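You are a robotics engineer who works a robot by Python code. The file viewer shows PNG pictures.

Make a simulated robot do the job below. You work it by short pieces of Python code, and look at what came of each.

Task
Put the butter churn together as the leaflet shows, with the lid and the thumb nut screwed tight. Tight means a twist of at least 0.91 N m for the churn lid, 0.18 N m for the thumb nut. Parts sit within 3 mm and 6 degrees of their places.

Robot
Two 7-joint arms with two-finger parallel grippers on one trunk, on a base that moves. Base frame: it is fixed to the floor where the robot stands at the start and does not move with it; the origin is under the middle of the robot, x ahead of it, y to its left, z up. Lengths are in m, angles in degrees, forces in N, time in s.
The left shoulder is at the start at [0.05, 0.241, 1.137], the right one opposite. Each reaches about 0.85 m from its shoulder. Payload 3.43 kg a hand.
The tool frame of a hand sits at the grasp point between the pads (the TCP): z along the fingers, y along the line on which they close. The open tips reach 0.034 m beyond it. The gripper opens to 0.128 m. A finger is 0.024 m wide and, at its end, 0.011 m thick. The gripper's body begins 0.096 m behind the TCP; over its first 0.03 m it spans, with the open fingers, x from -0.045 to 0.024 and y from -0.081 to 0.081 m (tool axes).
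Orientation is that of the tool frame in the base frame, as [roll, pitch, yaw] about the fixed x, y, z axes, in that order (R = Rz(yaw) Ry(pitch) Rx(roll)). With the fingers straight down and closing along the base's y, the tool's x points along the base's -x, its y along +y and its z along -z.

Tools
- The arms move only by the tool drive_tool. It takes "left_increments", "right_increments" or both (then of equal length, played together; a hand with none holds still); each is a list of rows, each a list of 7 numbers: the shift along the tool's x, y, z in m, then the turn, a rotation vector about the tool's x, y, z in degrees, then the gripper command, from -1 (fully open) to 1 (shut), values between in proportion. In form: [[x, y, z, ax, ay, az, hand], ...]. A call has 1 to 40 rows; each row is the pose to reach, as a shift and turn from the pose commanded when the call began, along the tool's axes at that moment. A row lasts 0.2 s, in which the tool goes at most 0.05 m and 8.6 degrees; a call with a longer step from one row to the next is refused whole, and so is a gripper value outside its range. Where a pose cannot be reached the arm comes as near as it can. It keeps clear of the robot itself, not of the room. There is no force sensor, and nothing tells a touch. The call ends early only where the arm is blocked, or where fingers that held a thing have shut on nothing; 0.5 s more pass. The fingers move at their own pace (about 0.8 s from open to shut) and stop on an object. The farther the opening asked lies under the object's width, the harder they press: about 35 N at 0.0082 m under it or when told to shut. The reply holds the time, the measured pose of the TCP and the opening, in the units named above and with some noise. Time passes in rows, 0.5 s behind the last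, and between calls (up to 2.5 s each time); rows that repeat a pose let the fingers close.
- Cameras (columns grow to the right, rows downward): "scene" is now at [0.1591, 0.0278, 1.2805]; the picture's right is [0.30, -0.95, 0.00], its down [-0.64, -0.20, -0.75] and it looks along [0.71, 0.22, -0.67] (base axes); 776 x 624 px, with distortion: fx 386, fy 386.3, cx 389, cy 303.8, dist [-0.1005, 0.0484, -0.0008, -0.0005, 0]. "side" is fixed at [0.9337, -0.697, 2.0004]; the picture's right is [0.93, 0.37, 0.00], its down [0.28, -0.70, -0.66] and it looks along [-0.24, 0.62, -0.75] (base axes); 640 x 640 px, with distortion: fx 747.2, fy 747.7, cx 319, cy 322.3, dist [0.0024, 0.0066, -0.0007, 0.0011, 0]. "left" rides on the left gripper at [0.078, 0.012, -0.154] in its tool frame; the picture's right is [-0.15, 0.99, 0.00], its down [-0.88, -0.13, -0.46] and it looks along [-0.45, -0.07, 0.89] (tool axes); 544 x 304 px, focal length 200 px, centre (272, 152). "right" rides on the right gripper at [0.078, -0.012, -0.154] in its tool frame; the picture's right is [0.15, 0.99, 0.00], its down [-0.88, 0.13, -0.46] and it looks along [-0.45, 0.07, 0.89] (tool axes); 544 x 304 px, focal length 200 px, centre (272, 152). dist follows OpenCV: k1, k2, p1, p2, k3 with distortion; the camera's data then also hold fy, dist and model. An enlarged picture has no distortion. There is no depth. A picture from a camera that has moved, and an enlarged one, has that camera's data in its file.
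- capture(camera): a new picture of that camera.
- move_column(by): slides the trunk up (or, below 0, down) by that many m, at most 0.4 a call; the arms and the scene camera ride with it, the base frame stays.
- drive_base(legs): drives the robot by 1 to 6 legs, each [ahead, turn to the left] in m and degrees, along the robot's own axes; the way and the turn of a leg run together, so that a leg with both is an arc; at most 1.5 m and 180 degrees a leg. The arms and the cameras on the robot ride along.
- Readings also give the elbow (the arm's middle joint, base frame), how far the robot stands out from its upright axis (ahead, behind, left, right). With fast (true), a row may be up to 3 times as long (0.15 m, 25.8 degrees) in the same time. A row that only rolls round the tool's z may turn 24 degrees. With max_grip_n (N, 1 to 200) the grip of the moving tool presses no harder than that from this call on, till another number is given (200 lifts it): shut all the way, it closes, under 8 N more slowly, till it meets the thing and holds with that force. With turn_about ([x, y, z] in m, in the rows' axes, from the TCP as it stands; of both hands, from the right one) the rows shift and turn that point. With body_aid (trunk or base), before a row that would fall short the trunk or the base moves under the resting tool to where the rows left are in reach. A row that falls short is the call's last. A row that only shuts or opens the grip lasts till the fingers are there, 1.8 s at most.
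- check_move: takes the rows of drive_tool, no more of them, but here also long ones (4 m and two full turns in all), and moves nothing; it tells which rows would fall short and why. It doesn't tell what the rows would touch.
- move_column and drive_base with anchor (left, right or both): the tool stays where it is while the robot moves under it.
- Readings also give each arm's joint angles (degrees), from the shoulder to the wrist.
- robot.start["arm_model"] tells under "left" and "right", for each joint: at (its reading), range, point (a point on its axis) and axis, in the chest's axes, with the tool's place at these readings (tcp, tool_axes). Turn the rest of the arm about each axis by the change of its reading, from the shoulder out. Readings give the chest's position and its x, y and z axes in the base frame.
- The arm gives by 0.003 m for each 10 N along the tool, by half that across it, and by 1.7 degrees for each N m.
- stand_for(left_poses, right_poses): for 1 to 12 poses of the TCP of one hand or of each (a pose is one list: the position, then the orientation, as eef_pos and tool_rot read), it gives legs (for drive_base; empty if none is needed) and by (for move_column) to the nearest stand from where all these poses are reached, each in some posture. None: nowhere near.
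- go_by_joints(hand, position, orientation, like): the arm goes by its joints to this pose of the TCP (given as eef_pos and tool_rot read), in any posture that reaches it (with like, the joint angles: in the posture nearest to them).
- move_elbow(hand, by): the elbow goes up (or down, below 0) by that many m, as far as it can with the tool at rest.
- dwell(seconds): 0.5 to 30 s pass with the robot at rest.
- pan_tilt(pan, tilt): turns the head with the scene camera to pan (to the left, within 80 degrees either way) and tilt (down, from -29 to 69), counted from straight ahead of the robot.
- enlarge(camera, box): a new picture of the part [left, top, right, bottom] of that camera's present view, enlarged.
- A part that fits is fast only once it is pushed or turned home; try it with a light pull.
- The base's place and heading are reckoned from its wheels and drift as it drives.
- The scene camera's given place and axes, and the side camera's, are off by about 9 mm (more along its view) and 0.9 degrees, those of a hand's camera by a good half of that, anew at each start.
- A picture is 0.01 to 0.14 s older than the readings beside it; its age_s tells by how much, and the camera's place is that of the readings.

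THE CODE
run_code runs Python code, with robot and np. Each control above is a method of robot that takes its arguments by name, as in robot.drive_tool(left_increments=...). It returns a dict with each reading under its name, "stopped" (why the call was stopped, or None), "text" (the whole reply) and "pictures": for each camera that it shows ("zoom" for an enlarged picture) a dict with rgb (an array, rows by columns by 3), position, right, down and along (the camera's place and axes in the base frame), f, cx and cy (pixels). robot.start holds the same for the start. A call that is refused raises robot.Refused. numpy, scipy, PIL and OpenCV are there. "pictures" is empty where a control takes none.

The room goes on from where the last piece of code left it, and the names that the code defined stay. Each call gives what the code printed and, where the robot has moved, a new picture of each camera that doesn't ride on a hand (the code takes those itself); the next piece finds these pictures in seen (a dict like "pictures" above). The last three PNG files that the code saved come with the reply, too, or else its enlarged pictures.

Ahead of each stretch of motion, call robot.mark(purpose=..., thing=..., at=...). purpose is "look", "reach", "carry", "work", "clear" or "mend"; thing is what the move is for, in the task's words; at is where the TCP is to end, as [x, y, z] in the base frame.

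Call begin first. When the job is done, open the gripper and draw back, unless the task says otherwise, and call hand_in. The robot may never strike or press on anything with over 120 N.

Request:
begin()

```text
The code runs in /workdir/runs/start0.
time_s: 0.0
left_eef_pos: [0.278, 0.2467, 1.1709]
left_tool_rot: [-179.9, 0.0, -180.0]
left_opening: 0.1282
left_joint angles: [0.2, 134.7, 39.2, 116.5, -33.4, 95.2, -134.1]
left_elbow: [0.0671, 0.4519, 1.3619]
right_eef_pos: [0.3032, -0.0337, 1.1631]
right_tool_rot: [179.9, 0.0, -180.0]
right_opening: 0.1277
right_joint angles: [116.7, 16.2, -67.7, 101.0, -56.9, 111.2, -83.5]
right_elbow: [0.3183, -0.3116, 1.28]
trunk travel left (down, up): [-0.308, 0.093]
robot x, y, heading: [0.0003, 0.0004, 0.0]
stands out: [0.381, 0.28, 0.526, 0.371]
chest position: [0.0001, -0.0007, 1.1363]
chest axes: [[1.0, 0.0, 0.0], [0.0, 1.0, 0.0], [0.0, 0.0, 1.0]]
head pan, tilt: [17.3, 41.7]
at 0 s; pictures: scene, side
```

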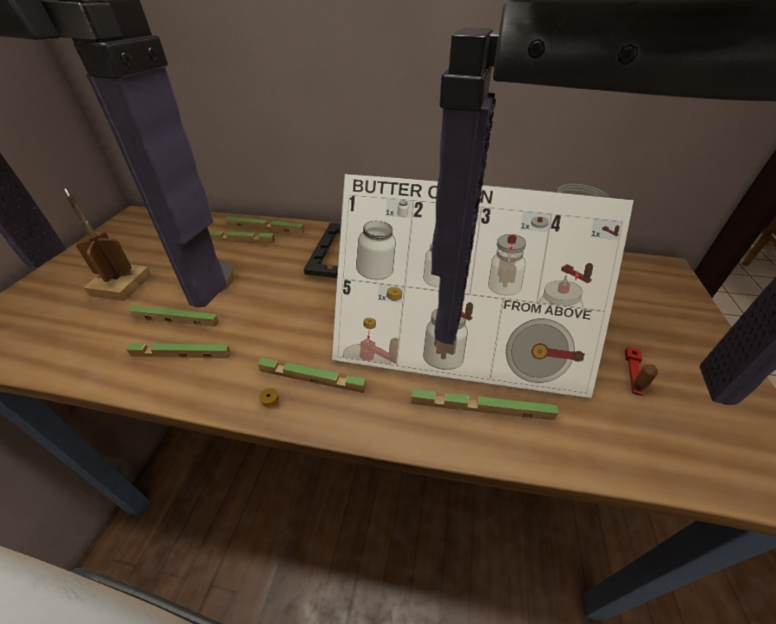

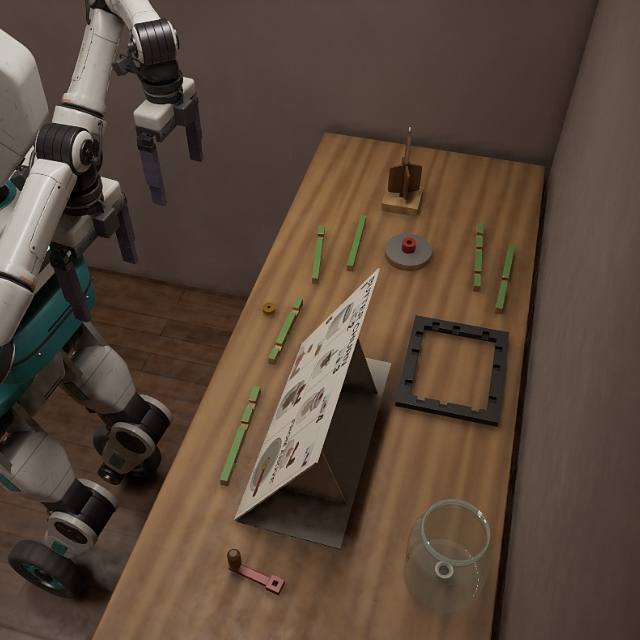

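```python
from PIL import Image
import cv2, json
print(robot.start.keys())
print({k:v for k,v in robot.start.items() if k not in('pictures','text')})
for c,p in robot.start['pictures'].items(): print(c,{k:v for k,v in p.items() if k!='rgb'})
def save(p,n): Image.fromarray(np.asarray(p['rgb'] if isinstance(p,dict) else p).astype(np.uint8)).save(n)
z1=robot.enlarge(camera='scene',box=[325,165,645,405])['pictures']['zoom']; save(z1,'z1.png')
print({k:v for k,v in z1.items() if k!='rgb'}, z1['rgb'].shape)
z2=robot.enlarge(camera='side',box=[220,260,440,540])['pictures']['zoom']; save(z2,'z2.png')
```

```text
dict_keys(['stopped', 'text', 'time_s', 'left_eef_pos', 'left_tool_rot', 'left_opening', 'left_joint angles', 'left_elbow', 'right_eef_pos', 'right_tool_rot', 'right_opening', 'right_joint angles', 'right_elbow', 'trunk travel left (down, up)', 'robot x, y, heading', 'stands out', 'chest position', 'chest axes', 'head pan, tilt', 'pictures', 'arm_model'])
{'stopped': None, 'time_s': 0.0, 'left_eef_pos': [0.278, 0.2467, 1.1709], 'left_tool_rot': [-179.9, 0.0, -180.0], 'left_opening': 0.1282, 'left_joint angles': [0.2, 134.7, 39.2, 116.5, -33.4, 95.2, -134.1], 'left_elbow': [0.0671, 0.4519, 1.3619], 'right_eef_pos': [0.3032, -0.0337, 1.1631], 'right_tool_rot': [179.9, 0.0, -180.0], 'right_opening': 0.1277, 'right_joint angles': [116.7, 16.2, -67.7, 101.0, -56.9, 111.2, -83.5], 'right_elbow': [0.3183, -0.3116, 1.28], 'trunk travel left (down, up)': [-0.308, 0.093], 'robot x, y, heading': [0.0003, 0.0004, 0.0], 'stands out': [0.381, 0.28, 0.526, 0.371], 'chest position': [0.0001, -0.0007, 1.1363], 'chest axes': [[1.0, 0.0, 0.0], [0.0, 1.0, 0.0], [0.0, 0.0, 1.0]], 'head pan, tilt': [17.3, 41.7], 'arm_model': {'left': {'at': [0.2, 134.7, 39.25, 116.51, -33.4, 95.21, -134.07],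 'range': [[-66.0, 170.0], [-23.0, 147.0], [-147.0, 147.0], [2.0, 144.0], [-164.0, 164.0], [-115.0, 115.0], [-172.0, 172.0]], 'point': [[0.05, 0.1768, 0.0], [0.05, 0.2412, 0.0], [0.0498, 0.3073, 0.0654], [0.0647, 0.4526, 0.2271], [0.138, 0.3927, 0.2524], [0.2793, 0.2467, 0.271], [0.2793, 0.2467, 0.216]], 'axis': [[0.0, -1.0, 0.0], [1.0, 0.0, 0.0036], [0.0025, -0.7108, -0.7034], [0.6346, 0.5447, -0.5482], [-0.6927, 0.7155, -0.0909], [0.7185, 0.6955, -0.0001], [0.0, 0.0001, 1.0]], 'slides': [False, False, False, False, False, False, False], 'tcp': [0.2793, 0.2467, 0.035], 'tool_axes': [[-1.0, 0.0, 0.0], [0.0, 1.0, -0.0001], [0.0, -0.0001, -1.0]]}, 'right': {'at': [116.69, 16.16, -67.74, 101.04, -56.85, 111.16, -83.5], 'range': [[-66.0, 170.0], [-23.0, 147.0], [-147.0, 147.0], [2.0, 144.0], [-164.0, 164.0], [-115.0, 115.0], [-172.0, 172.0]], 'point': [[0.05, -0.1767, 0.0], [0.05, -0.2411, 0.0], [0.1298, -0.267, 0.0401], [0.3172, -0.3096, 0.1428], [0.3242, -0.2228, 0.1879], [0.3026, -0.034, 0.262], [0.3027, -0.0338, 0.207]], 'axis': [[0.0, -1.0, 0.0], [0.4491, 0.0, -0.8935], [0.8582, -0.2783, 0.4314], [-0.5098, -0.3639, 0.7795], [-0.1056, 0.9257, 0.3631], [-0.9936, -0.1129, -0.0011], [0.0008, 0.0024, -1.0]], 'slides': [False, False, False, False, False, False, False], 'tcp': [0.3028, -0.0334, 0.026], 'tool_axes': [[-1.0, 0.0003, -0.0008], [0.0003, 1.0, 0.0024], [0.0008, 0.0024, -1.0]]}}}
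scene {'position': array([0.1591, 0.0278, 1.2805]), 'right': array([ 0.2979, -0.9546,  0.    ]), 'down': array([-0.6354, -0.1983, -0.7463]), 'along': array([ 0.7124,  0.2223, -0.6656]), 'f': 386.0, 'cx': 389.0, 'cy': 303.8, 'fy': 386.3, 'dist': array([-0.1005,  0.0484, -0.0008, -0.0005,  0.    ]), 'model': 'radial', 'age_s': 0.046}
right {'position': array([ 0.2254, -0.0447,  1.3163]), 'right': array([-1.463e-01,  9.893e-01,  3.000e-04]), 'down': array([0.8805, 0.13  , 0.4559]), 'along': array([ 0.4509,  0.0669, -0.8901]), 'f': 199.7, 'cx': 272.0, 'cy': 152.0, 'age_s': 0.03}
left {'position': array([0.2022, 0.2591, 1.3253]), 'right': array([ 1.464e-01,  9.892e-01, -3.000e-04]), 'down': array([ 0.88  , -0.1301,  0.4569]), 'along': array([ 0.4519, -0.0672, -0.8895]), 'f': 199.7, 'cx': 272.0, 'cy': 152.0, 'age_s': 0.046}
side {'position': array([ 0.9337, -0.697 ,  2.0004]), 'right': array([0.9297, 0.3683, 0.    ]), 'down': array([ 0.2757, -0.6958, -0.6632]), 'along': array([-0.2443,  0.6166, -0.7484]), 'f': 747.2, 'cx': 319.0, 'cy': 322.3, 'fy': 747.7, 'dist': array([ 0.0024,  0.0066, -0.0007,  0.0011,  0.    ]), 'model': 'radial', 'age_s': 0.061}
{'position': array([0.1591, 0.0278, 1.2805]), 'right': array([ 0.2979, -0.9546,  0.    ]), 'down': array([-0.6354, -0.1983, -0.7463]), 'along': array([ 0.7124,  0.2223, -0.6656]), 'f': 900.3, 'cx': 151.2, 'cy': 359.8, 'age_s': 0.046} (628, 776, 3)
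at 0 s; pictures: z1.png, z2.png
```

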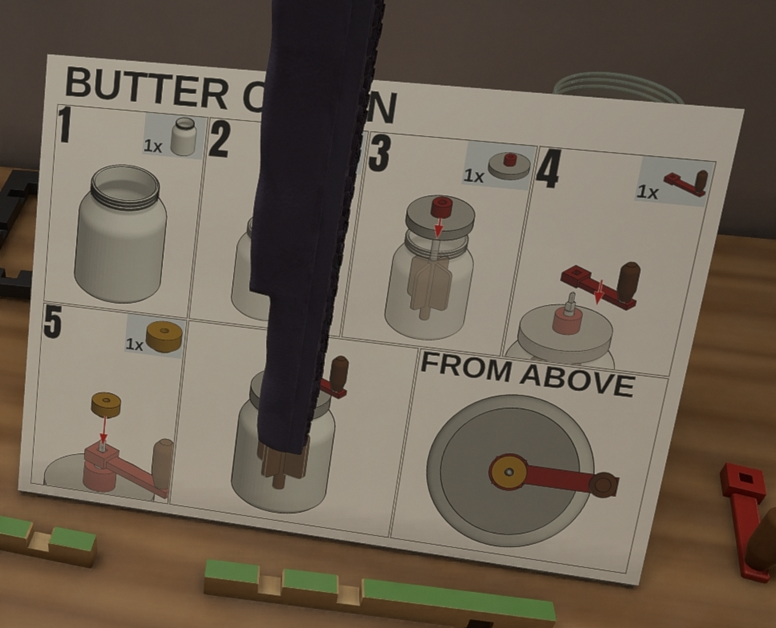

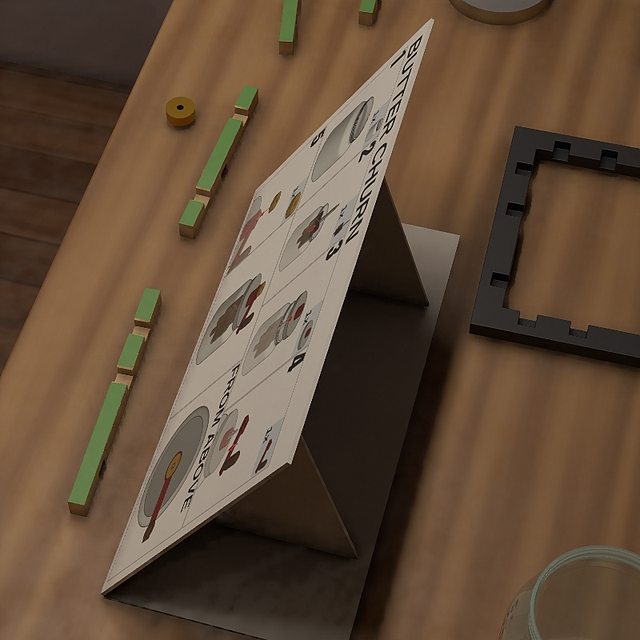

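```python
S0=robot.start['pictures']
def zoom(cam,box,n=None):
    p=robot.enlarge(camera=cam,box=[int(b) for b in box])['pictures']['zoom']
    if n: save(p,n)
    return p
def cap(cam,n=None):
    p=robot.capture(camera=cam)['pictures'][cam]
    if n: save(p,n)
    return p
zs_d=zoom('side',[345,115,465,235],'z1.png')
zs_j=zoom('side',[385,490,515,620],'z2.png')
save(np.vstack([S0['left']['rgb'],S0['right']['rgb']]),'h.png')
```

```text
at 0 s; pictures: z1.png, z2.png, h.png
```

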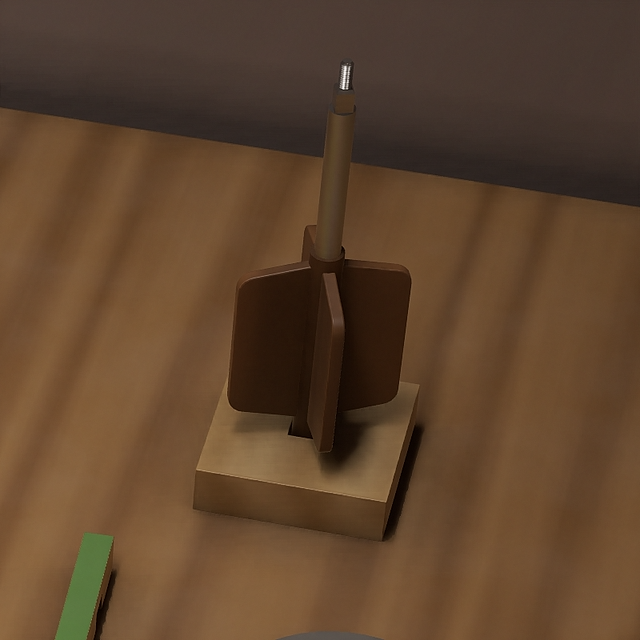

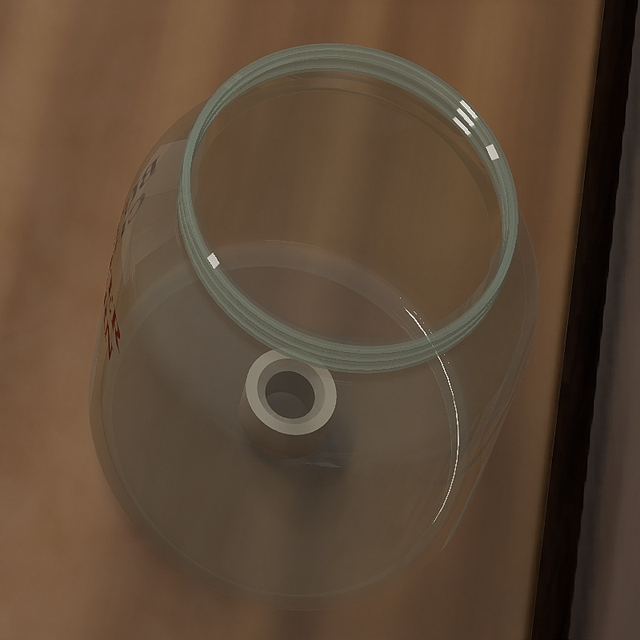

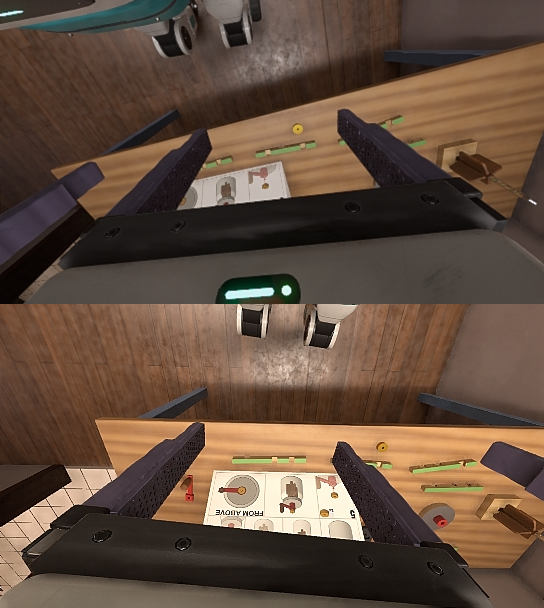

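```python
zs_l=zoom('side',[360,200,466,306],'z1.png')
zs_c=zoom('side',[200,520,306,626],'z2.png')
zs_n=zoom('side',[225,265,331,371],'z3.png')
```

```text
at 0 s; pictures: z1.png, z2.png, z3.png
```

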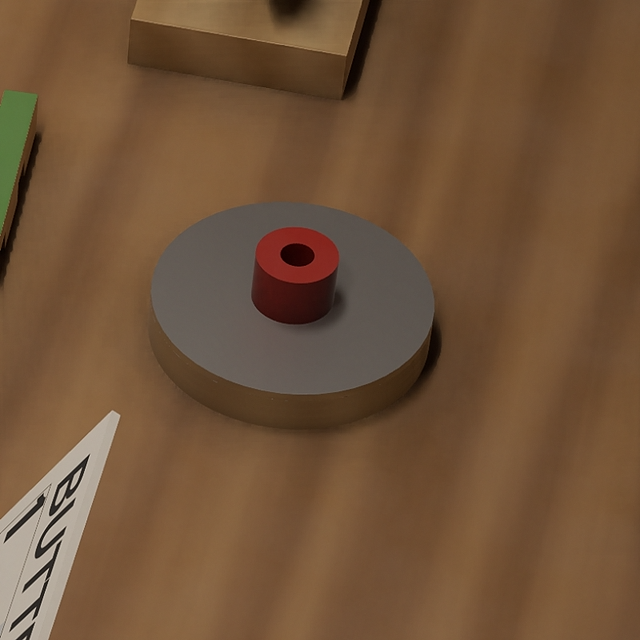

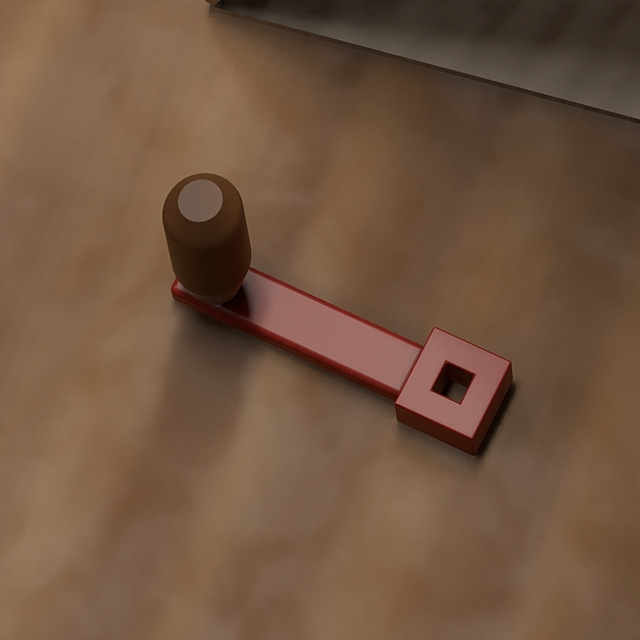

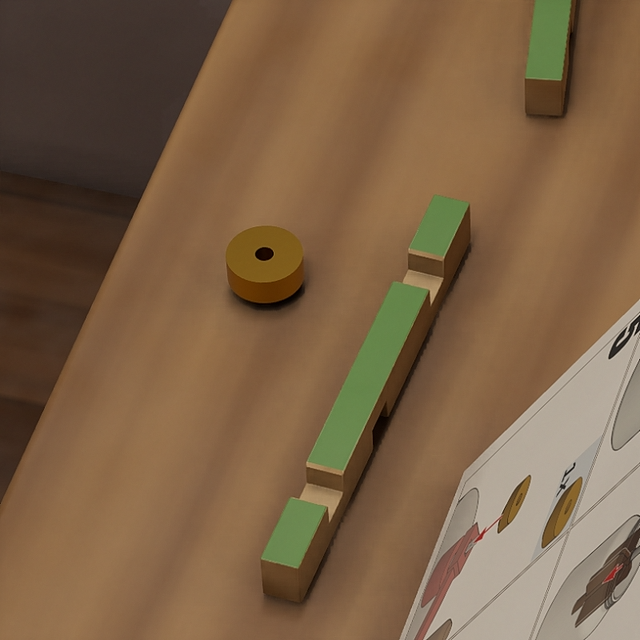

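```python
zc_d=zoom('scene',[30,175,190,305],'z1.png')
zc_c=zoom('scene',[570,315,700,420],'z2.png')
zc_n=zoom('scene',[220,330,350,435],'z3.png')
```

```text
at 0 s; pictures: z1.png, z2.png, z3.png
```

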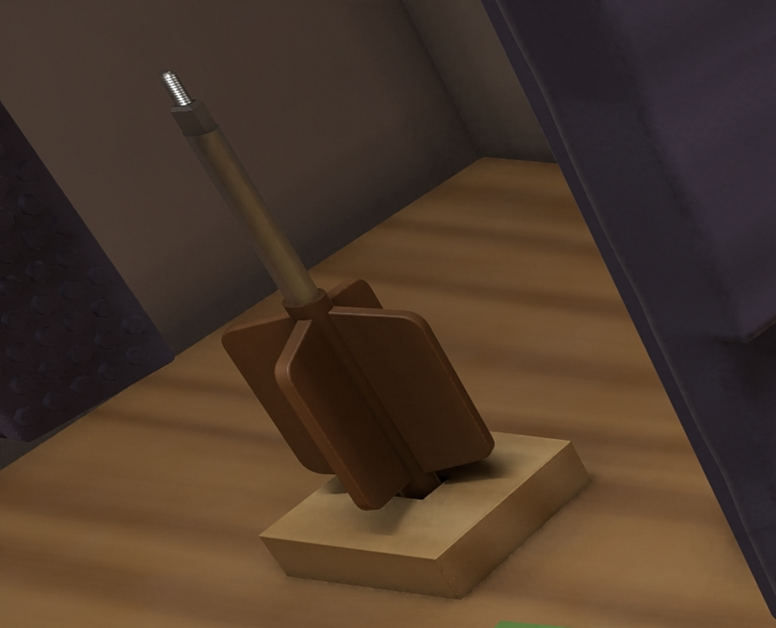

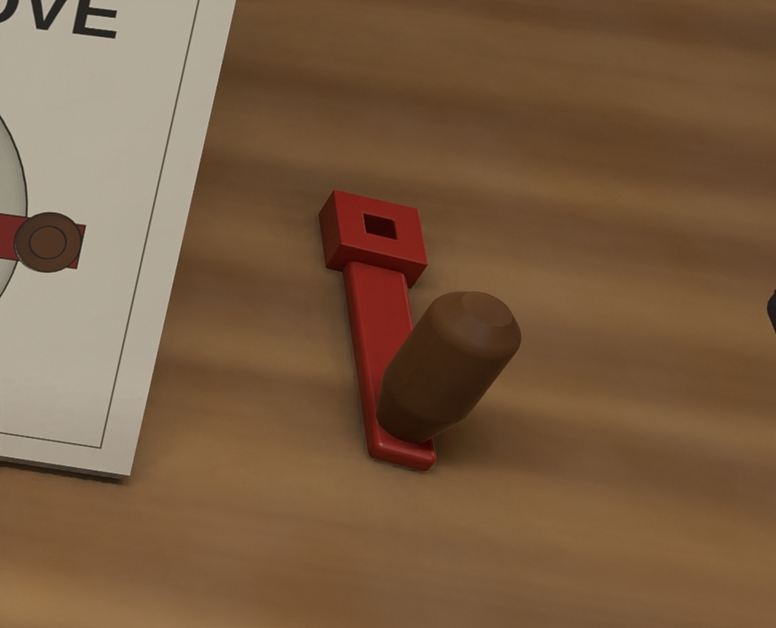

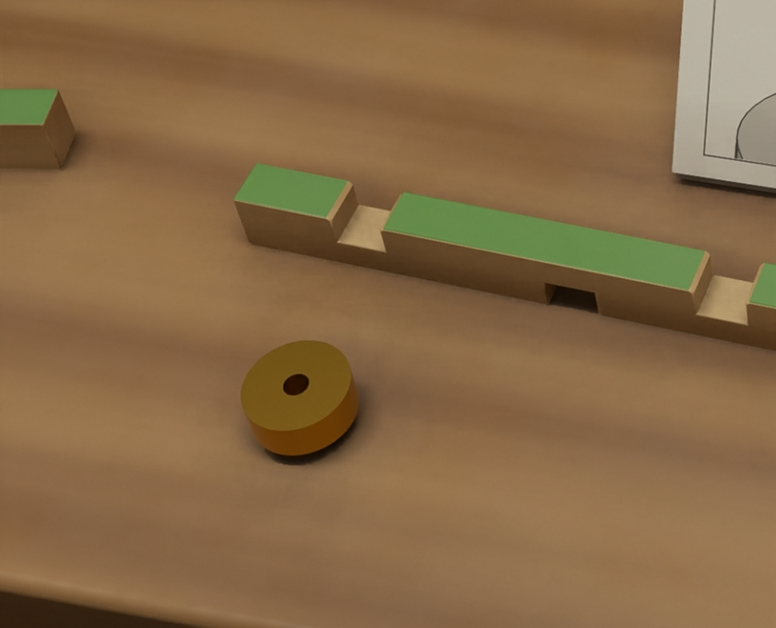

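```python
from scipy.spatial.transform import Rotation as Rot
from scipy.optimize import least_squares
np.set_printoptions(precision=4,suppress=True,linewidth=150)
def camR(p): return np.array([p['right'],p['down'],p['along']],float).T
def nrm(p,uv):
    K=np.array([[p['f'],0,p['cx']],[0,p.get('fy',p['f']),p['cy']],[0,0,1.]])
    if p.get('dist') is not None:
        x=cv2.undistortPoints(np.array([[uv]],float),K,np.array(p['dist'],float))[0,0]
    else: x=np.array([(uv[0]-K[0,2])/K[0,0],(uv[1]-K[1,2])/K[1,1]])
    return x
def ray(p,uv):
    x=nrm(p,uv); d=camR(p)@np.array([x[0],x[1],1]); return np.array(p['position'],float),d/np.linalg.norm(d)
def proj(p,X):
    X=np.atleast_2d(np.array(X,float)); c=(X-p['position'])@camR(p)
    K=np.array([[p['f'],0,p['cx']],[0,p.get('fy',p['f']),p['cy']],[0,0,1.]])
    d=np.array(p['dist'],float) if p.get('dist') is not None else np.zeros(5)
    return cv2.projectPoints(c,np.zeros(3),np.zeros(3),K,d)[0][:,0].squeeze()
def tri(*obs):
    A=np.zeros((3,3));b=np.zeros(3);rs=[]
    for p,uv in obs:
        o,d=ray(p,uv);M=np.eye(3)-np.outer(d,d);A+=M;b+=M@o;rs.append((o,M))
    X=np.linalg.solve(A,b); return X,np.array([np.linalg.norm(M@(X-o)) for o,M in rs])
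def onz(p,uv,z):
    o,d=ray(p,uv); return o+d*(z-o[2])/d[2]
print('nut',tri((zs_n,(264,253.5)),(zc_n,(296,384))))
print('crank hole',tri((zs_c,(453,382)),(zc_c,(380,226))))
print('knob',tri((zs_c,(200,200)),(zc_c,(487,309))))
print('dasher tip',tri((zs_d,(347,63)),(zc_d,(167,72))))
print('block fl',tri((zs_d,(196,469)),(zc_d,(260,536))))
print('block fr top',tri((zs_d,(387,502)),(zc_d,(570,441))))
print('block fl top',tri((zs_d,(196,469)),(zc_d,(437,559))))
print('block fl bot',tri((zs_d,(194,507)),(zc_d,(457,598))))
print('leaf tl',tri((z2,(432,19)),(z1,(48,55))))
print('leaf tr',tri((z2,(289,463)),(z1,(744,109))))
print('leaf br',tri((z2,(102,592)),(z1,(639,584))))
print('leaf bl',tri((z2,(256,189)),(z1,(19,490))))
```

```text
nut (array([0.4228, 0.2967, 0.7994]), array([0.0025, 0.0025]))
crank hole (array([ 0.6862, -0.2564,  0.7884]), array([0.0062, 0.0062]))
knob (array([ 0.612 , -0.2523,  0.8353]), array([0.0065, 0.0065]))
dasher tip (array([0.582 , 0.7643, 1.001 ]), array([0.0024, 0.0024]))
block fl (array([0.5273, 0.7623, 0.7964]), array([0.0256, 0.0256]))
block fr top (array([0.6316, 0.7264, 0.8014]), array([0.001, 0.001]))
block fl top (array([0.5426, 0.7133, 0.8035]), array([0.0014, 0.0014]))
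block fl bot (array([0.5425, 0.7155, 0.78  ]), array([0.0006, 0.0006]))
leaf tl (array([0.6741, 0.2571, 1.0418]), array([0.0009, 0.0009]))
leaf tr (array([ 0.7203, -0.1588,  1.041 ]), array([0.0053, 0.0053]))
leaf br (array([ 0.572 , -0.1765,  0.7848]), array([0.0052, 0.0052]))
leaf bl (array([0.5255, 0.2383, 0.787 ]), array([0.0023, 0.0023]))
at 0 s; pictures: none, as the robot has not moved
```

```python
ZT=0.78
for n,uv in dict(tl=(325,132),tr=(545,166),r=(497,600),l=(93,638),l2=(250,295),fr1=(415,317),fr2=(508,332),fr3=(498,425),fr4=(396,404),lb1=(391,363),lb2=(341,548)).items(): print(n,onz(S0['side'],uv,ZT))
print('table corner right',onz(S0['right'],(96,419-304),ZT))
def circ_fit(p,pts,z):
    P=np.array([onz(p,u,z)[:2] for u in pts])
    r=least_squares(lambda q:np.linalg.norm(P-q[:2],axis=1)-q[2],[*P.mean(0),0.05]);return r.x,np.abs(r.fun).max()
print('jar bottom',circ_fit(zs_j,[(92,440),(130,525),(200,587),(290,611),(380,594),(440,552)],ZT+0.004))
for z in(0.80,0.81): print('socket',z,circ_fit(zs_j,[(246,390),(337,394),(292,349),(291,435)],z),circ_fit(zs_j,[(258,390),(324,394),(291,424),(291,360)],z))
for z in(0.92,0.94,0.95,0.96,0.98): print('rim',z,circ_fit(zs_j,[(181,190),(340,43),(516,200),(365,351),(230,85),(470,100),(235,297),(475,302)],z))
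for z in(0.795,0.80): print('lid',z,circ_fit(zs_l,[(151,295),(435,300),(293,202),(293,394)],z))
for z in(0.815,0.82,0.825): print('lid hub',z,circ_fit(zs_l,[(255,254),(339,256),(297,227),(297,284)],z),circ_fit(zs_l,[(280,255),(314,255),(297,243.5),(297,266.5)],z))
print('nut',circ_fit(zs_n,[(226,254),(303,254),(264,226),(264,283)],0.795),circ_fit(zs_n,[(255,254),(273,254),(264,247),(264,260.5)],0.795))
zj=zoom('scene',[535,160,635,240],'z1.png')
a=zoom('scene',[470,195,635,328],'z2.png')
a=zoom('scene',[325,270,490,403],'z3.png')
```

```text
tl [0.2874 0.9797 0.78  ]
tr [0.8914 1.0495 0.78  ]
r [ 1.0309 -0.1499  0.78  ]
l [ 0.448  -0.4465  0.78  ]
l2 [0.3603 0.3276 0.78  ]
fr1 [0.7255 0.4005 0.78  ]
fr2 [0.9244 0.4325 0.78  ]
fr3 [0.9571 0.1886 0.78  ]
fr4 [0.7577 0.1631 0.78  ]
lb1 [0.7163 0.2585 0.78  ]
lb2 [ 0.7616 -0.1601  0.78  ]
table corner right [ 0.4546 -0.5008  0.78  ]
jar bottom (array([ 0.936 , -0.1439,  0.0656]), np.float64(0.0005675646035315784))
socket 0.8 (array([ 0.9367, -0.1411,  0.0152]), np.float64(9.411907570803894e-05)) (array([ 0.9366, -0.1412,  0.0111]), np.float64(7.337670974913099e-05))
socket 0.81 (array([ 0.9367, -0.1457,  0.0151]), np.float64(9.333501122906103e-05)) (array([ 0.9366, -0.1458,  0.011 ]), np.float64(7.276544070377623e-05))
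rim 0.92 (array([ 0.936 , -0.1269,  0.0519]), np.float64(0.0018505629896081316))
rim 0.94 (array([ 0.936 , -0.1374,  0.051 ]), np.float64(0.0018163059924703809))
rim 0.95 (array([ 0.936 , -0.1427,  0.0505]), np.float64(0.0017991774946345199))
rim 0.96 (array([ 0.9359, -0.148 ,  0.05  ]), np.float64(0.00178204899597071))
rim 0.98 (array([ 0.9359, -0.1585,  0.049 ]), np.float64(0.0017477919991779334))
lid 0.795 (array([0.6515, 0.5883, 0.0552]), np.float64(0.00017678032338639543))
lid 0.8 (array([0.6527, 0.583 , 0.055 ]), np.float64(0.00017604703855349235))
lid hub 0.815 (array([0.6509, 0.5897, 0.0163]), np.float64(5.578301819522333e-05)) (array([0.6508, 0.5899, 0.0066]), np.float64(5.690059738321963e-06))
lid hub 0.82 (array([0.6521, 0.5843, 0.0162]), np.float64(5.55477261263114e-05)) (array([0.652 , 0.5845, 0.0066]), np.float64(5.6660591762668425e-06))
lid hub 0.825 (array([0.6533, 0.5789, 0.0162]), np.float64(5.531243405445738e-05)) (array([0.6532, 0.579 , 0.0065]), np.float64(5.642058614245549e-06))
nut (array([0.4214, 0.2968, 0.0141]), np.float64(5.760231772975605e-05)) (array([0.4211, 0.297 , 0.0033]), np.float64(3.549897215739811e-05))
at 0 s; pictures: z1.png, z2.png, z3.png
```

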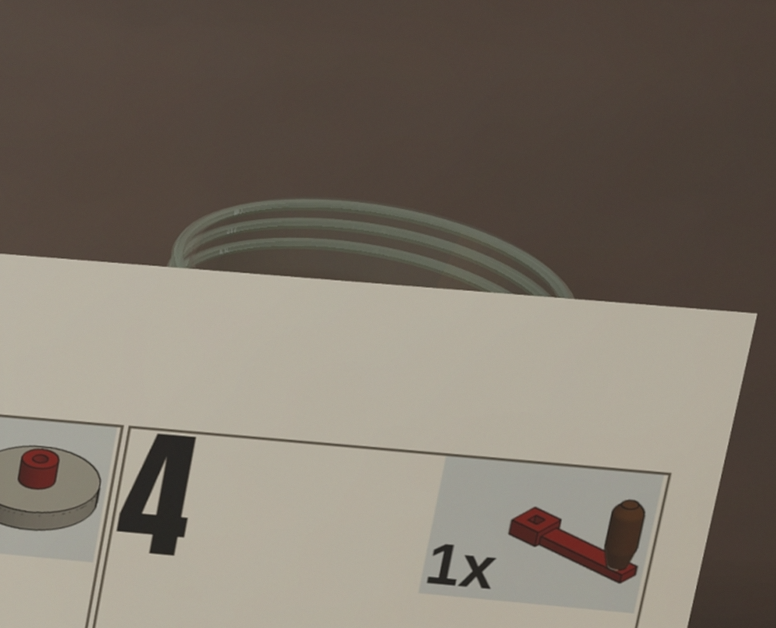

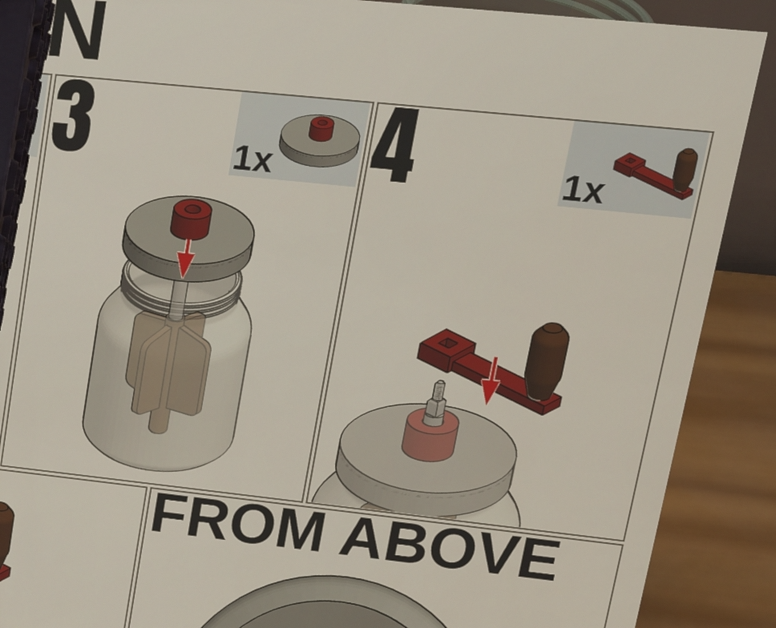

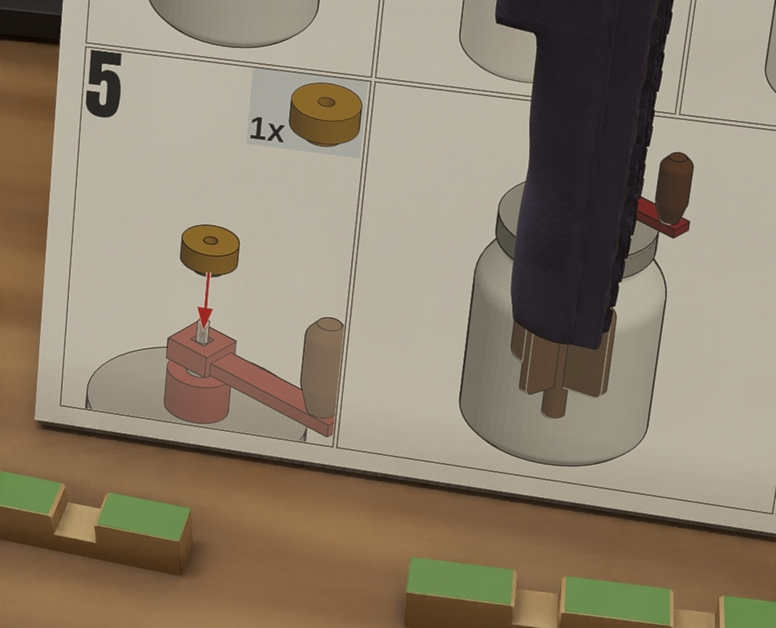

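```python
zs_lh=zoom('side',[100,40,270,210],'z1.png')
zs_rh=zoom('side',[10,160,180,330],'z2.png')
a=zoom('side',[0,250,350,600],'z3.png')
```

```text
at 0 s; pictures: z1.png, z2.png, z3.png
```

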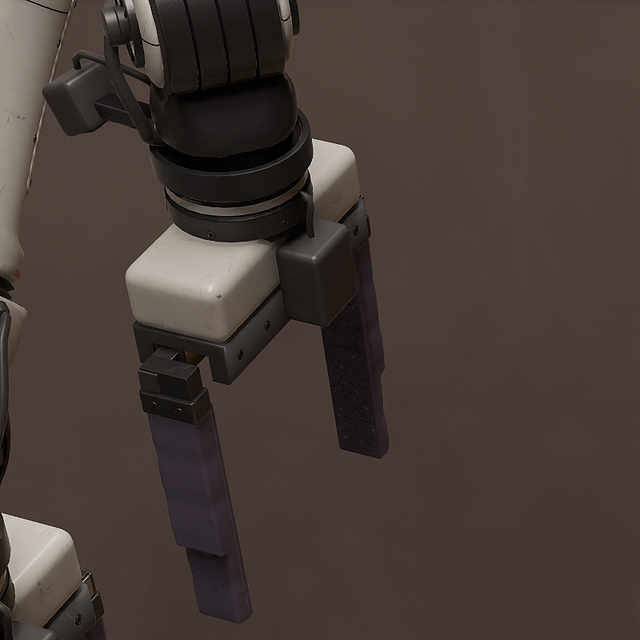

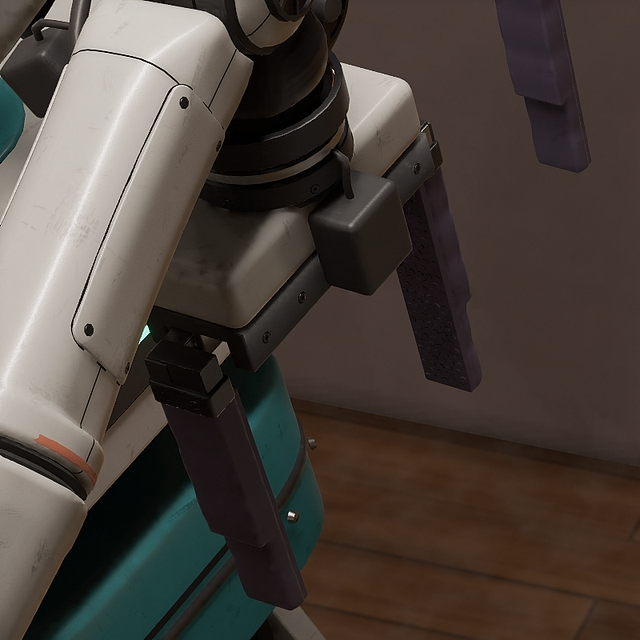

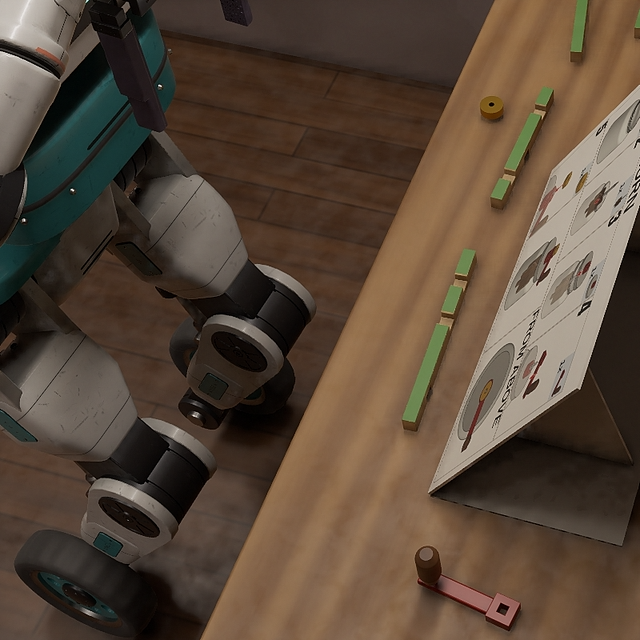

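```python
zr1=zoom('right',[150,100,290,230],'z1.png')
zr2=zoom('right',[310,110,544,250],'z2.png')
zl1=zoom('left',[240,90,544,230],'z3.png')
for p in(zr1,zr2,zl1): print({k:v for k,v in p.items() if k!='rgb'},p['rgb'].shape)
```

```text
{'position': array([ 0.2254, -0.0447,  1.3163]), 'right': array([-0.1463,  0.9893,  0.0003]), 'down': array([0.8805, 0.13  , 0.4559]), 'along': array([ 0.4509,  0.0669, -0.8901]), 'f': 467.0, 'cx': 393.6, 'cy': 121.6, 'age_s': 0.03} (304, 544, 3)
{'position': array([ 0.2254, -0.0447,  1.3163]), 'right': array([-0.1463,  0.9893,  0.0003]), 'down': array([0.8805, 0.13  , 0.4559]), 'along': array([ 0.4509,  0.0669, -0.8901]), 'f': 433.7, 'cx': -46.6, 'cy': 91.2, 'age_s': 0.03} (304, 544, 3)
{'position': array([0.2022, 0.2591, 1.3253]), 'right': array([ 0.1464,  0.9892, -0.0003]), 'down': array([ 0.88  , -0.1301,  0.4569]), 'along': array([ 0.4519, -0.0672, -0.8895]), 'f': 357.4, 'cx': 57.3, 'cy': 137.7, 'age_s': 0.046} (304, 544, 3)
at 0 s; pictures: z1.png, z2.png, z3.png
```

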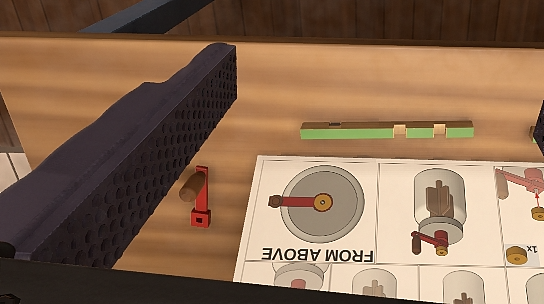

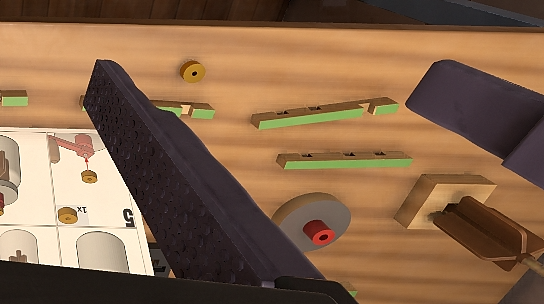

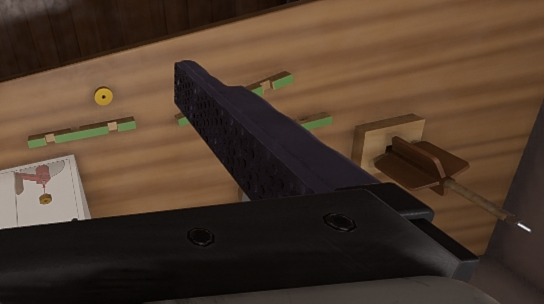

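```python
import time
SZ={'scene':(776,624),'side':(640,640),'left':(544,304),'right':(544,304)}
def zoom_at(cam,uv,k=6,n=None):
    W,H=SZ[cam]; w,h=W/k,H/k
    l=min(max(uv[0]-w/2,0),W-w); t=min(max(uv[1]-h/2,0),H-h)
    p=zoom(cam,[round(l),round(t),round(l+w),round(t+h)],n); p['cam']=cam; return p
def plane_pts(p,uv,z):
    x=np.c_[(uv[:,0]-p['cx'])/p['f'],(uv[:,1]-p['cy'])/p['f'],np.ones(len(uv))]@camR(p).T
    t=(z-p['position'][2])/x[:,2]
    return p['position']+x*t[:,None], t**2/np.abs(x[:,2])/p['f']**2
def greens(p,z=0.797):
    im=cv2.GaussianBlur(p['rgb'].astype(np.float32),(0,0),0.8)
    m=((im[...,1]-im[...,0])>0.0*im[...,1])&(im[...,1]>1.25*im[...,2])&(im[...,1]>45)
    n,lab,st,_=cv2.connectedComponentsWithStats(m.astype(np.uint8))
    out=[];H,W=m.shape
    for i in range(1,n):
        x,y,w,h,a=st[i]
        if a<60 or x<4 or y<4 or x+w>W-4 or y+h>H-4: continue
        v,u=np.nonzero(lab==i);P,wt=plane_pts(p,np.c_[u,v].astype(float),z)
        c=(P*wt[:,None]).sum(0)/wt.sum(); out.append((c,wt.sum()))
    return out
t=time.time()
LM=[]
for uv in[(340,250),(495,268),(287,330),(245,410),(235,455)]:
    p=zoom_at('side',uv)
    for c,a in greens(p):
        if all(np.linalg.norm(c-l[0])>0.01 for l in LM): LM.append((c,a))
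print(time.time()-t)
for i,l in enumerate(LM): print(i,l[0],round(l[1]*1e6))
```

```text
4.202747344970703
0 [0.5276 0.5733 0.797 ] 2476
1 [0.435  0.5752 0.797 ] 384
2 [0.4634 0.4806 0.797 ] 1860
3 [0.7907 0.7238 0.797 ] 451
4 [0.8009 0.6747 0.797 ] 456
5 [0.8795 0.6366 0.797 ] 1604
6 [0.8144 0.6097 0.797 ] 907
7 [0.8279 0.5444 0.797 ] 465
8 [0.8886 0.5202 0.797 ] 1166
9 [0.4755 0.3321 0.797 ] 384
10 [0.4801 0.2563 0.797 ] 1228
11 [0.4847 0.1802 0.797 ] 391
12 [0.4906 0.073  0.797 ] 454
13 [0.498  0.0233 0.797 ] 453
14 [ 0.5116 -0.0676  0.797 ] 1599
at 0 s; pictures: 023_zoom.png, 024_zoom.png, 025_zoom.png
```

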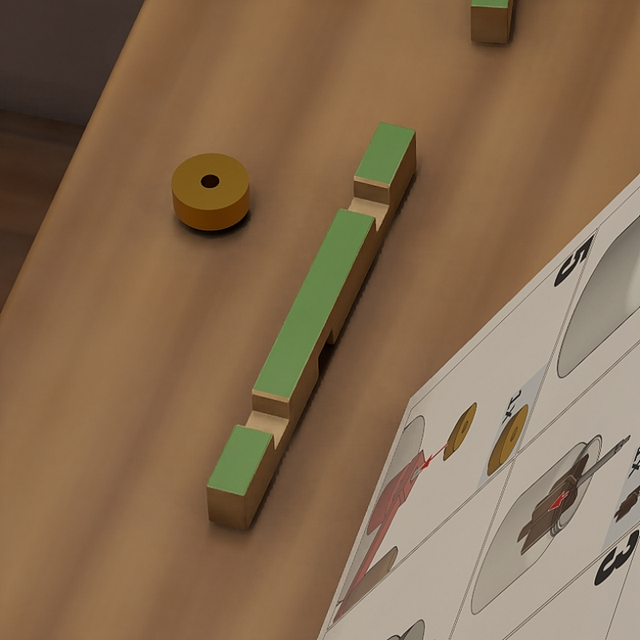

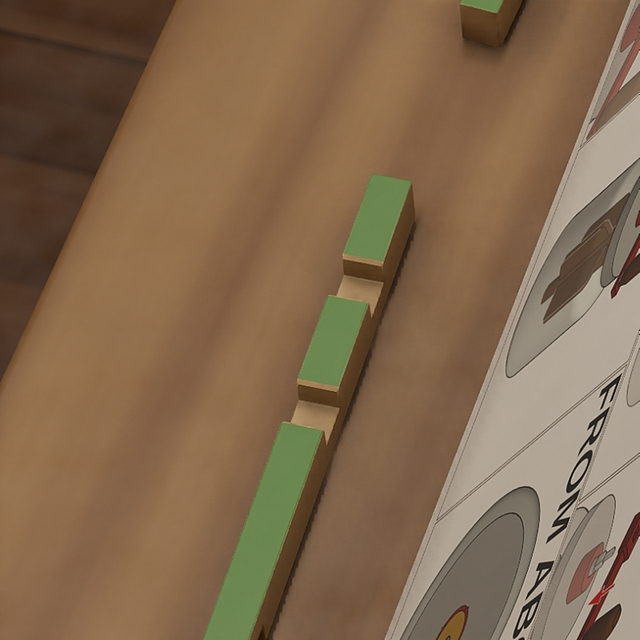

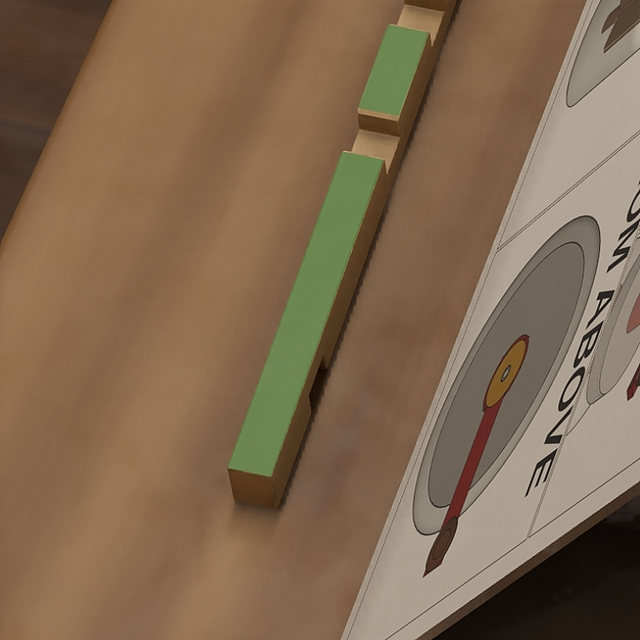

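```python
from PIL import ImageDraw
def meta(p): return {k:v for k,v in p.items() if k!='rgb'}
OBS=[]  # dict(cam,p,uv,key,stand,shot,sig)
def add(cam,p,uv,key,stand,shot,sig=1.0): OBS.append(dict(cam=cam,p=meta(p),uv=np.array(uv,float),key=key,stand=stand,shot=shot,sig=sig))
ps=meta(zs_n)
for i,l in enumerate(LM): add('side',ps,proj(ps,l[0]),f'g{i}',0,0,0.6)
def look_greens(cam,stand,shot,fix=lambda p,c:p,k=4,tol=0.02):
    full=fix(cap(cam),cam);W,H=SZ[cam];done=set()
    for i,l in enumerate(LM):
        if i in done: continue
        c=(l[0]-full['position'])@camR(full)
        if c[2]<0.05 or np.hypot(*c[:2])/c[2]>1.7: continue
        uv=proj(full,l[0])
        if not(5<uv[0]<W-5 and 5<uv[1]<H-5): continue
        p=zoom_at(cam,uv,k);q=fix(p,cam)
        for c,a in greens(q,l[0][2]):
            j=int(np.argmin([np.linalg.norm(c-m[0]) for m in LM]));d=c-LM[j][0]
            if j not in done and np.linalg.norm(d)<tol:
                ok=0.88<a/LM[j][1]<1.15
                print(cam,j,d[:2],round(a/LM[j][1],3),ok)
                done.add(j)
                if ok: add(cam,p,proj(q,c),f'g{j}',stand,shot,0.5)
for cam in('scene','left','right'): look_greens(cam,0,0)
def T_of(r,h):
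    T=np.eye(4);T[:3,:3]=Rot.from_euler('xyz',r[h+'_tool_rot'],degrees=True).as_matrix();T[:3,3]=r[h+'_eef_pos'];return T
def ap(T,X): return np.array(X,float)@T[:3,:3].T+T[:3,3]
R0=robot.start
tips={}
for h in('left','right'):
    for s in(-1,1):
        tips[h,s]=zoom_at(h,proj(S0[h],ap(T_of(R0,h),[0,s*0.064,0.03])),6)
save(np.vstack([np.hstack([tips[h,s]['rgb'] for s in(-1,1)]) for h in('left','right')]),'z1.png')
for (h,s),p in tips.items(): print(h,s,proj(p,ap(T_of(R0,h),[[0.012,s*0.064,0.034],[-0.012,s*0.064,0.034]])).round(1).tolist())
```

```text
scene 0 [ 0.004  -0.0001] 0.977 True
scene 1 [0.0053 0.0004] 0.988 True
scene 2 [0.0056 0.0019] 0.983 True
scene 5 [-0.0035 -0.0017] 0.96 True
scene 4 [-0.0018 -0.003 ] 0.885 True
scene 6 [-0.0018 -0.0011] 0.949 True
scene 7 [-0.0015  0.0001] 0.965 True
scene 8 [-0.0026  0.0007] 0.95 True
scene 9 [0.0063 0.004 ] 0.989 True
scene 10 [0.0067 0.0049] 0.986 True
scene 11 [0.0071 0.0059] 0.99 True
scene 12 [0.0079 0.007 ] 0.997 True
scene 13 [0.0081 0.0074] 0.996 True
scene 14 [0.0084 0.0082] 0.991 True
left 1 [-0.009   0.0022] 0.989 True
left 9 [-0.0092  0.0028] 1.002 True
left 10 [-0.0092  0.0029] 0.993 True
left 11 [-0.0093  0.0032] 0.978 True
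left 12 [-0.0093  0.0037] 0.994 True
left 13 [-0.0092  0.0035] 0.988 True
right 1 [-0.0062  0.0126] 0.982 True
right 9 [-0.0027  0.0095] 0.995 True
right 2 [-0.0047  0.0115] 0.995 True
right 0 [-0.0051  0.0133] 1.006 True
right 12 [0.0008 0.0066] 0.984 True
right 13 [0.0016 0.0061] 1.002 True
right 14 [0.0025 0.0057] 0.998 True
left -1 [[259.1, 78.9], [298.8, 203.3]]
left 1 [[265.8, 74.6], [266.5, 210.3]]
right -1 [[279.4, 74.1], [279.2, 208.9]]
right 1 [[287.5, 77.5], [248.2, 201.8]]
at 0 s; pictures: z1.png
```

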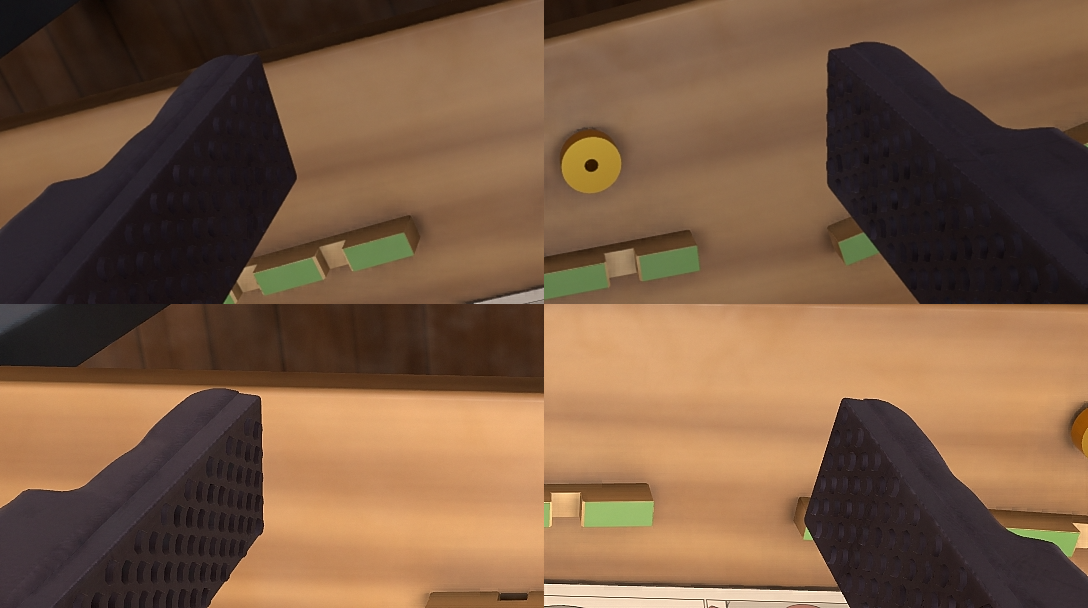

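```python
def patch(p,uv,r=50,k=4,gain=1.0,marks=None,step=20):
    u0,v0=int(round(uv[0]))-r,int(round(uv[1]))-r
    im=Image.fromarray(np.clip(p['rgb'].astype(float)*gain,0,255).astype(np.uint8)).crop((u0,v0,u0+2*r,v0+2*r)).resize((2*r*k,2*r*k),Image.BICUBIC)
    d=ImageDraw.Draw(im)
    for u in range((u0//step+1)*step,u0+2*r,step):
        x=(u-u0+0.5)*k;d.line([x,0,x,8],fill=(0,255,255));d.text((x+2,8),str(u),fill=(0,255,255))
        for v in range((v0//step+1)*step,v0+2*r,step):
            y=(v-v0+0.5)*k;d.rectangle([x-1,y-1,x,y],fill=(0,255,255))
    for v in range((v0//step+1)*step,v0+2*r,step):
        y=(v-v0+0.5)*k;d.line([0,y,8,y],fill=(0,255,255));d.text((10,y-5),str(v),fill=(0,255,255))
    if marks is not None:
        for m in np.atleast_2d(marks):
            x,y=(m[0]-u0+0.5)*k,(m[1]-v0+0.5)*k;d.rectangle([x-1,y-1,x+1,y+1],fill=(0,255,0))
    return np.array(im)
def mont(L,n,cols=3):
    L=list(L)
    while len(L)%cols and len(L)>cols: L.append(np.zeros_like(L[0]))
    save(np.vstack([np.hstack(L[i:i+cols]) for i in range(0,len(L),cols)]),n)
tp={};L=[]
for cam,h,s in[('side','left',1),('side','right',1),('scene','left',1),('scene','left',-1),('scene','right',1),('scene','right',-1)]:
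    X=ap(T_of(R0,h),[[0.012,s*0.064,0.034],[-0.012,s*0.064,0.034]])
    p=zoom_at(cam,proj(S0[cam],X.mean(0)),6 if cam=='side' else 3);tp[cam,h,s]=p
    L.append(patch(p,proj(p,X.mean(0)),110,2,2.0,proj(p,X)))
mont(L,'z1.png')
```

```text
at 0 s; pictures: z1.png
```

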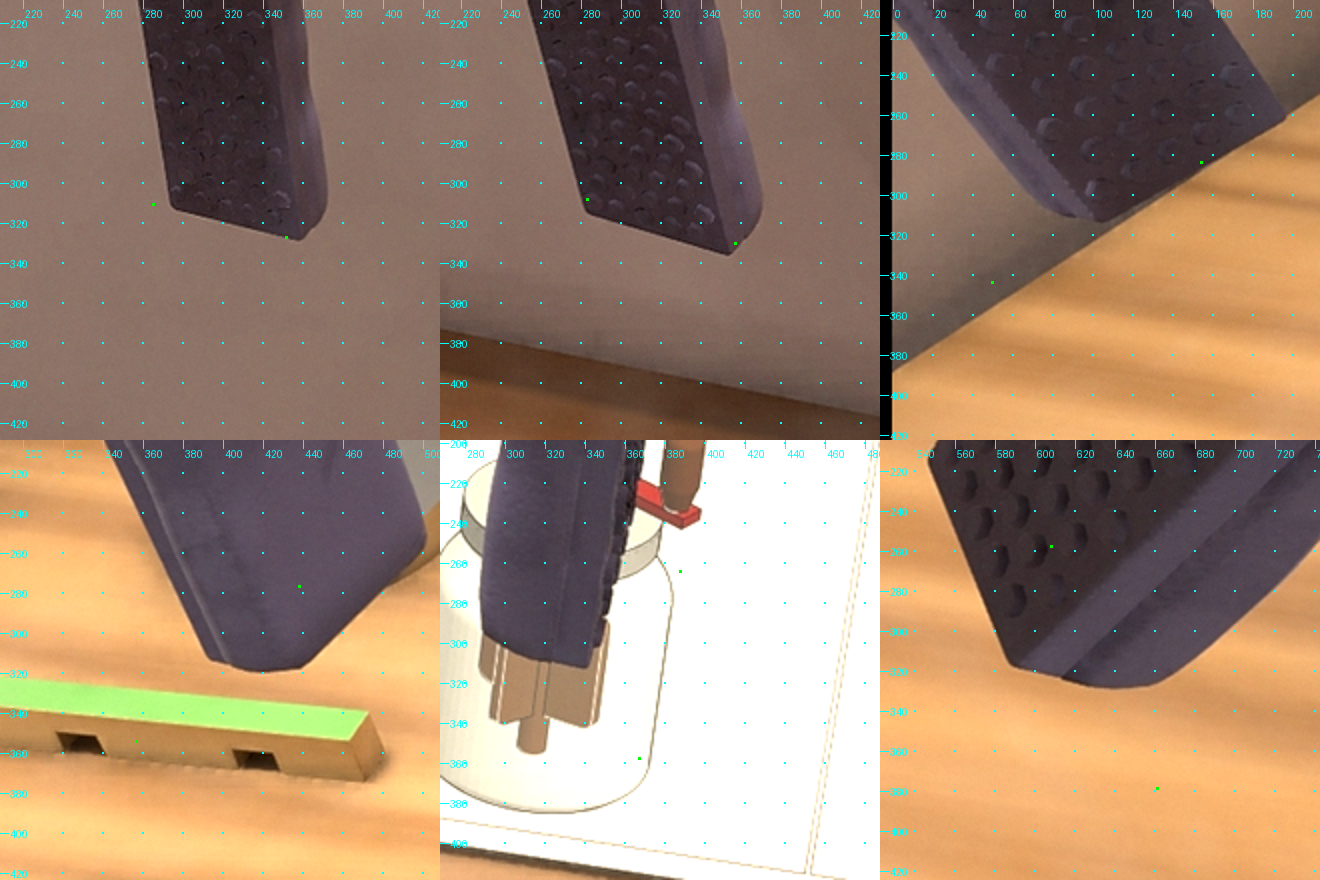

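```python
for i in range(4):
    r=robot.capture(camera='left')
    print({k:v for k,v in r.items() if k not in('pictures','text')}); print(meta(r['pictures']['left']))
print(r['text'])
```

```text
{'stopped': None, 'taken': ''}
{'position': array([0.2022, 0.2591, 1.3253]), 'right': array([ 0.1464,  0.9892, -0.0003]), 'down': array([ 0.88  , -0.1301,  0.4569]), 'along': array([ 0.4519, -0.0672, -0.8895]), 'f': 199.7, 'cx': 272.0, 'cy': 152.0, 'age_s': 0.046}
{'stopped': None, 'taken': ''}
{'position': array([0.2022, 0.2591, 1.3253]), 'right': array([ 0.1464,  0.9892, -0.0003]), 'down': array([ 0.88  , -0.1301,  0.4569]), 'along': array([ 0.4519, -0.0672, -0.8895]), 'f': 199.7, 'cx': 272.0, 'cy': 152.0, 'age_s': 0.046}
{'stopped': None, 'taken': ''}
{'position': array([0.2022, 0.2591, 1.3253]), 'right': array([ 0.1464,  0.9892, -0.0003]), 'down': array([ 0.88  , -0.1301,  0.4569]), 'along': array([ 0.4519, -0.0672, -0.8895]), 'f': 199.7, 'cx': 272.0, 'cy': 152.0, 'age_s': 0.046}
{'stopped': None, 'taken': ''}
{'position': array([0.2022, 0.2591, 1.3253]), 'right': array([ 0.1464,  0.9892, -0.0003]), 'down': array([ 0.88  , -0.1301,  0.4569]), 'along': array([ 0.4519, -0.0672, -0.8895]), 'f': 199.7, 'cx': 272.0, 'cy': 152.0, 'age_s': 0.046}
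taken
at 0 s; pictures: none, as the robot has not moved
```

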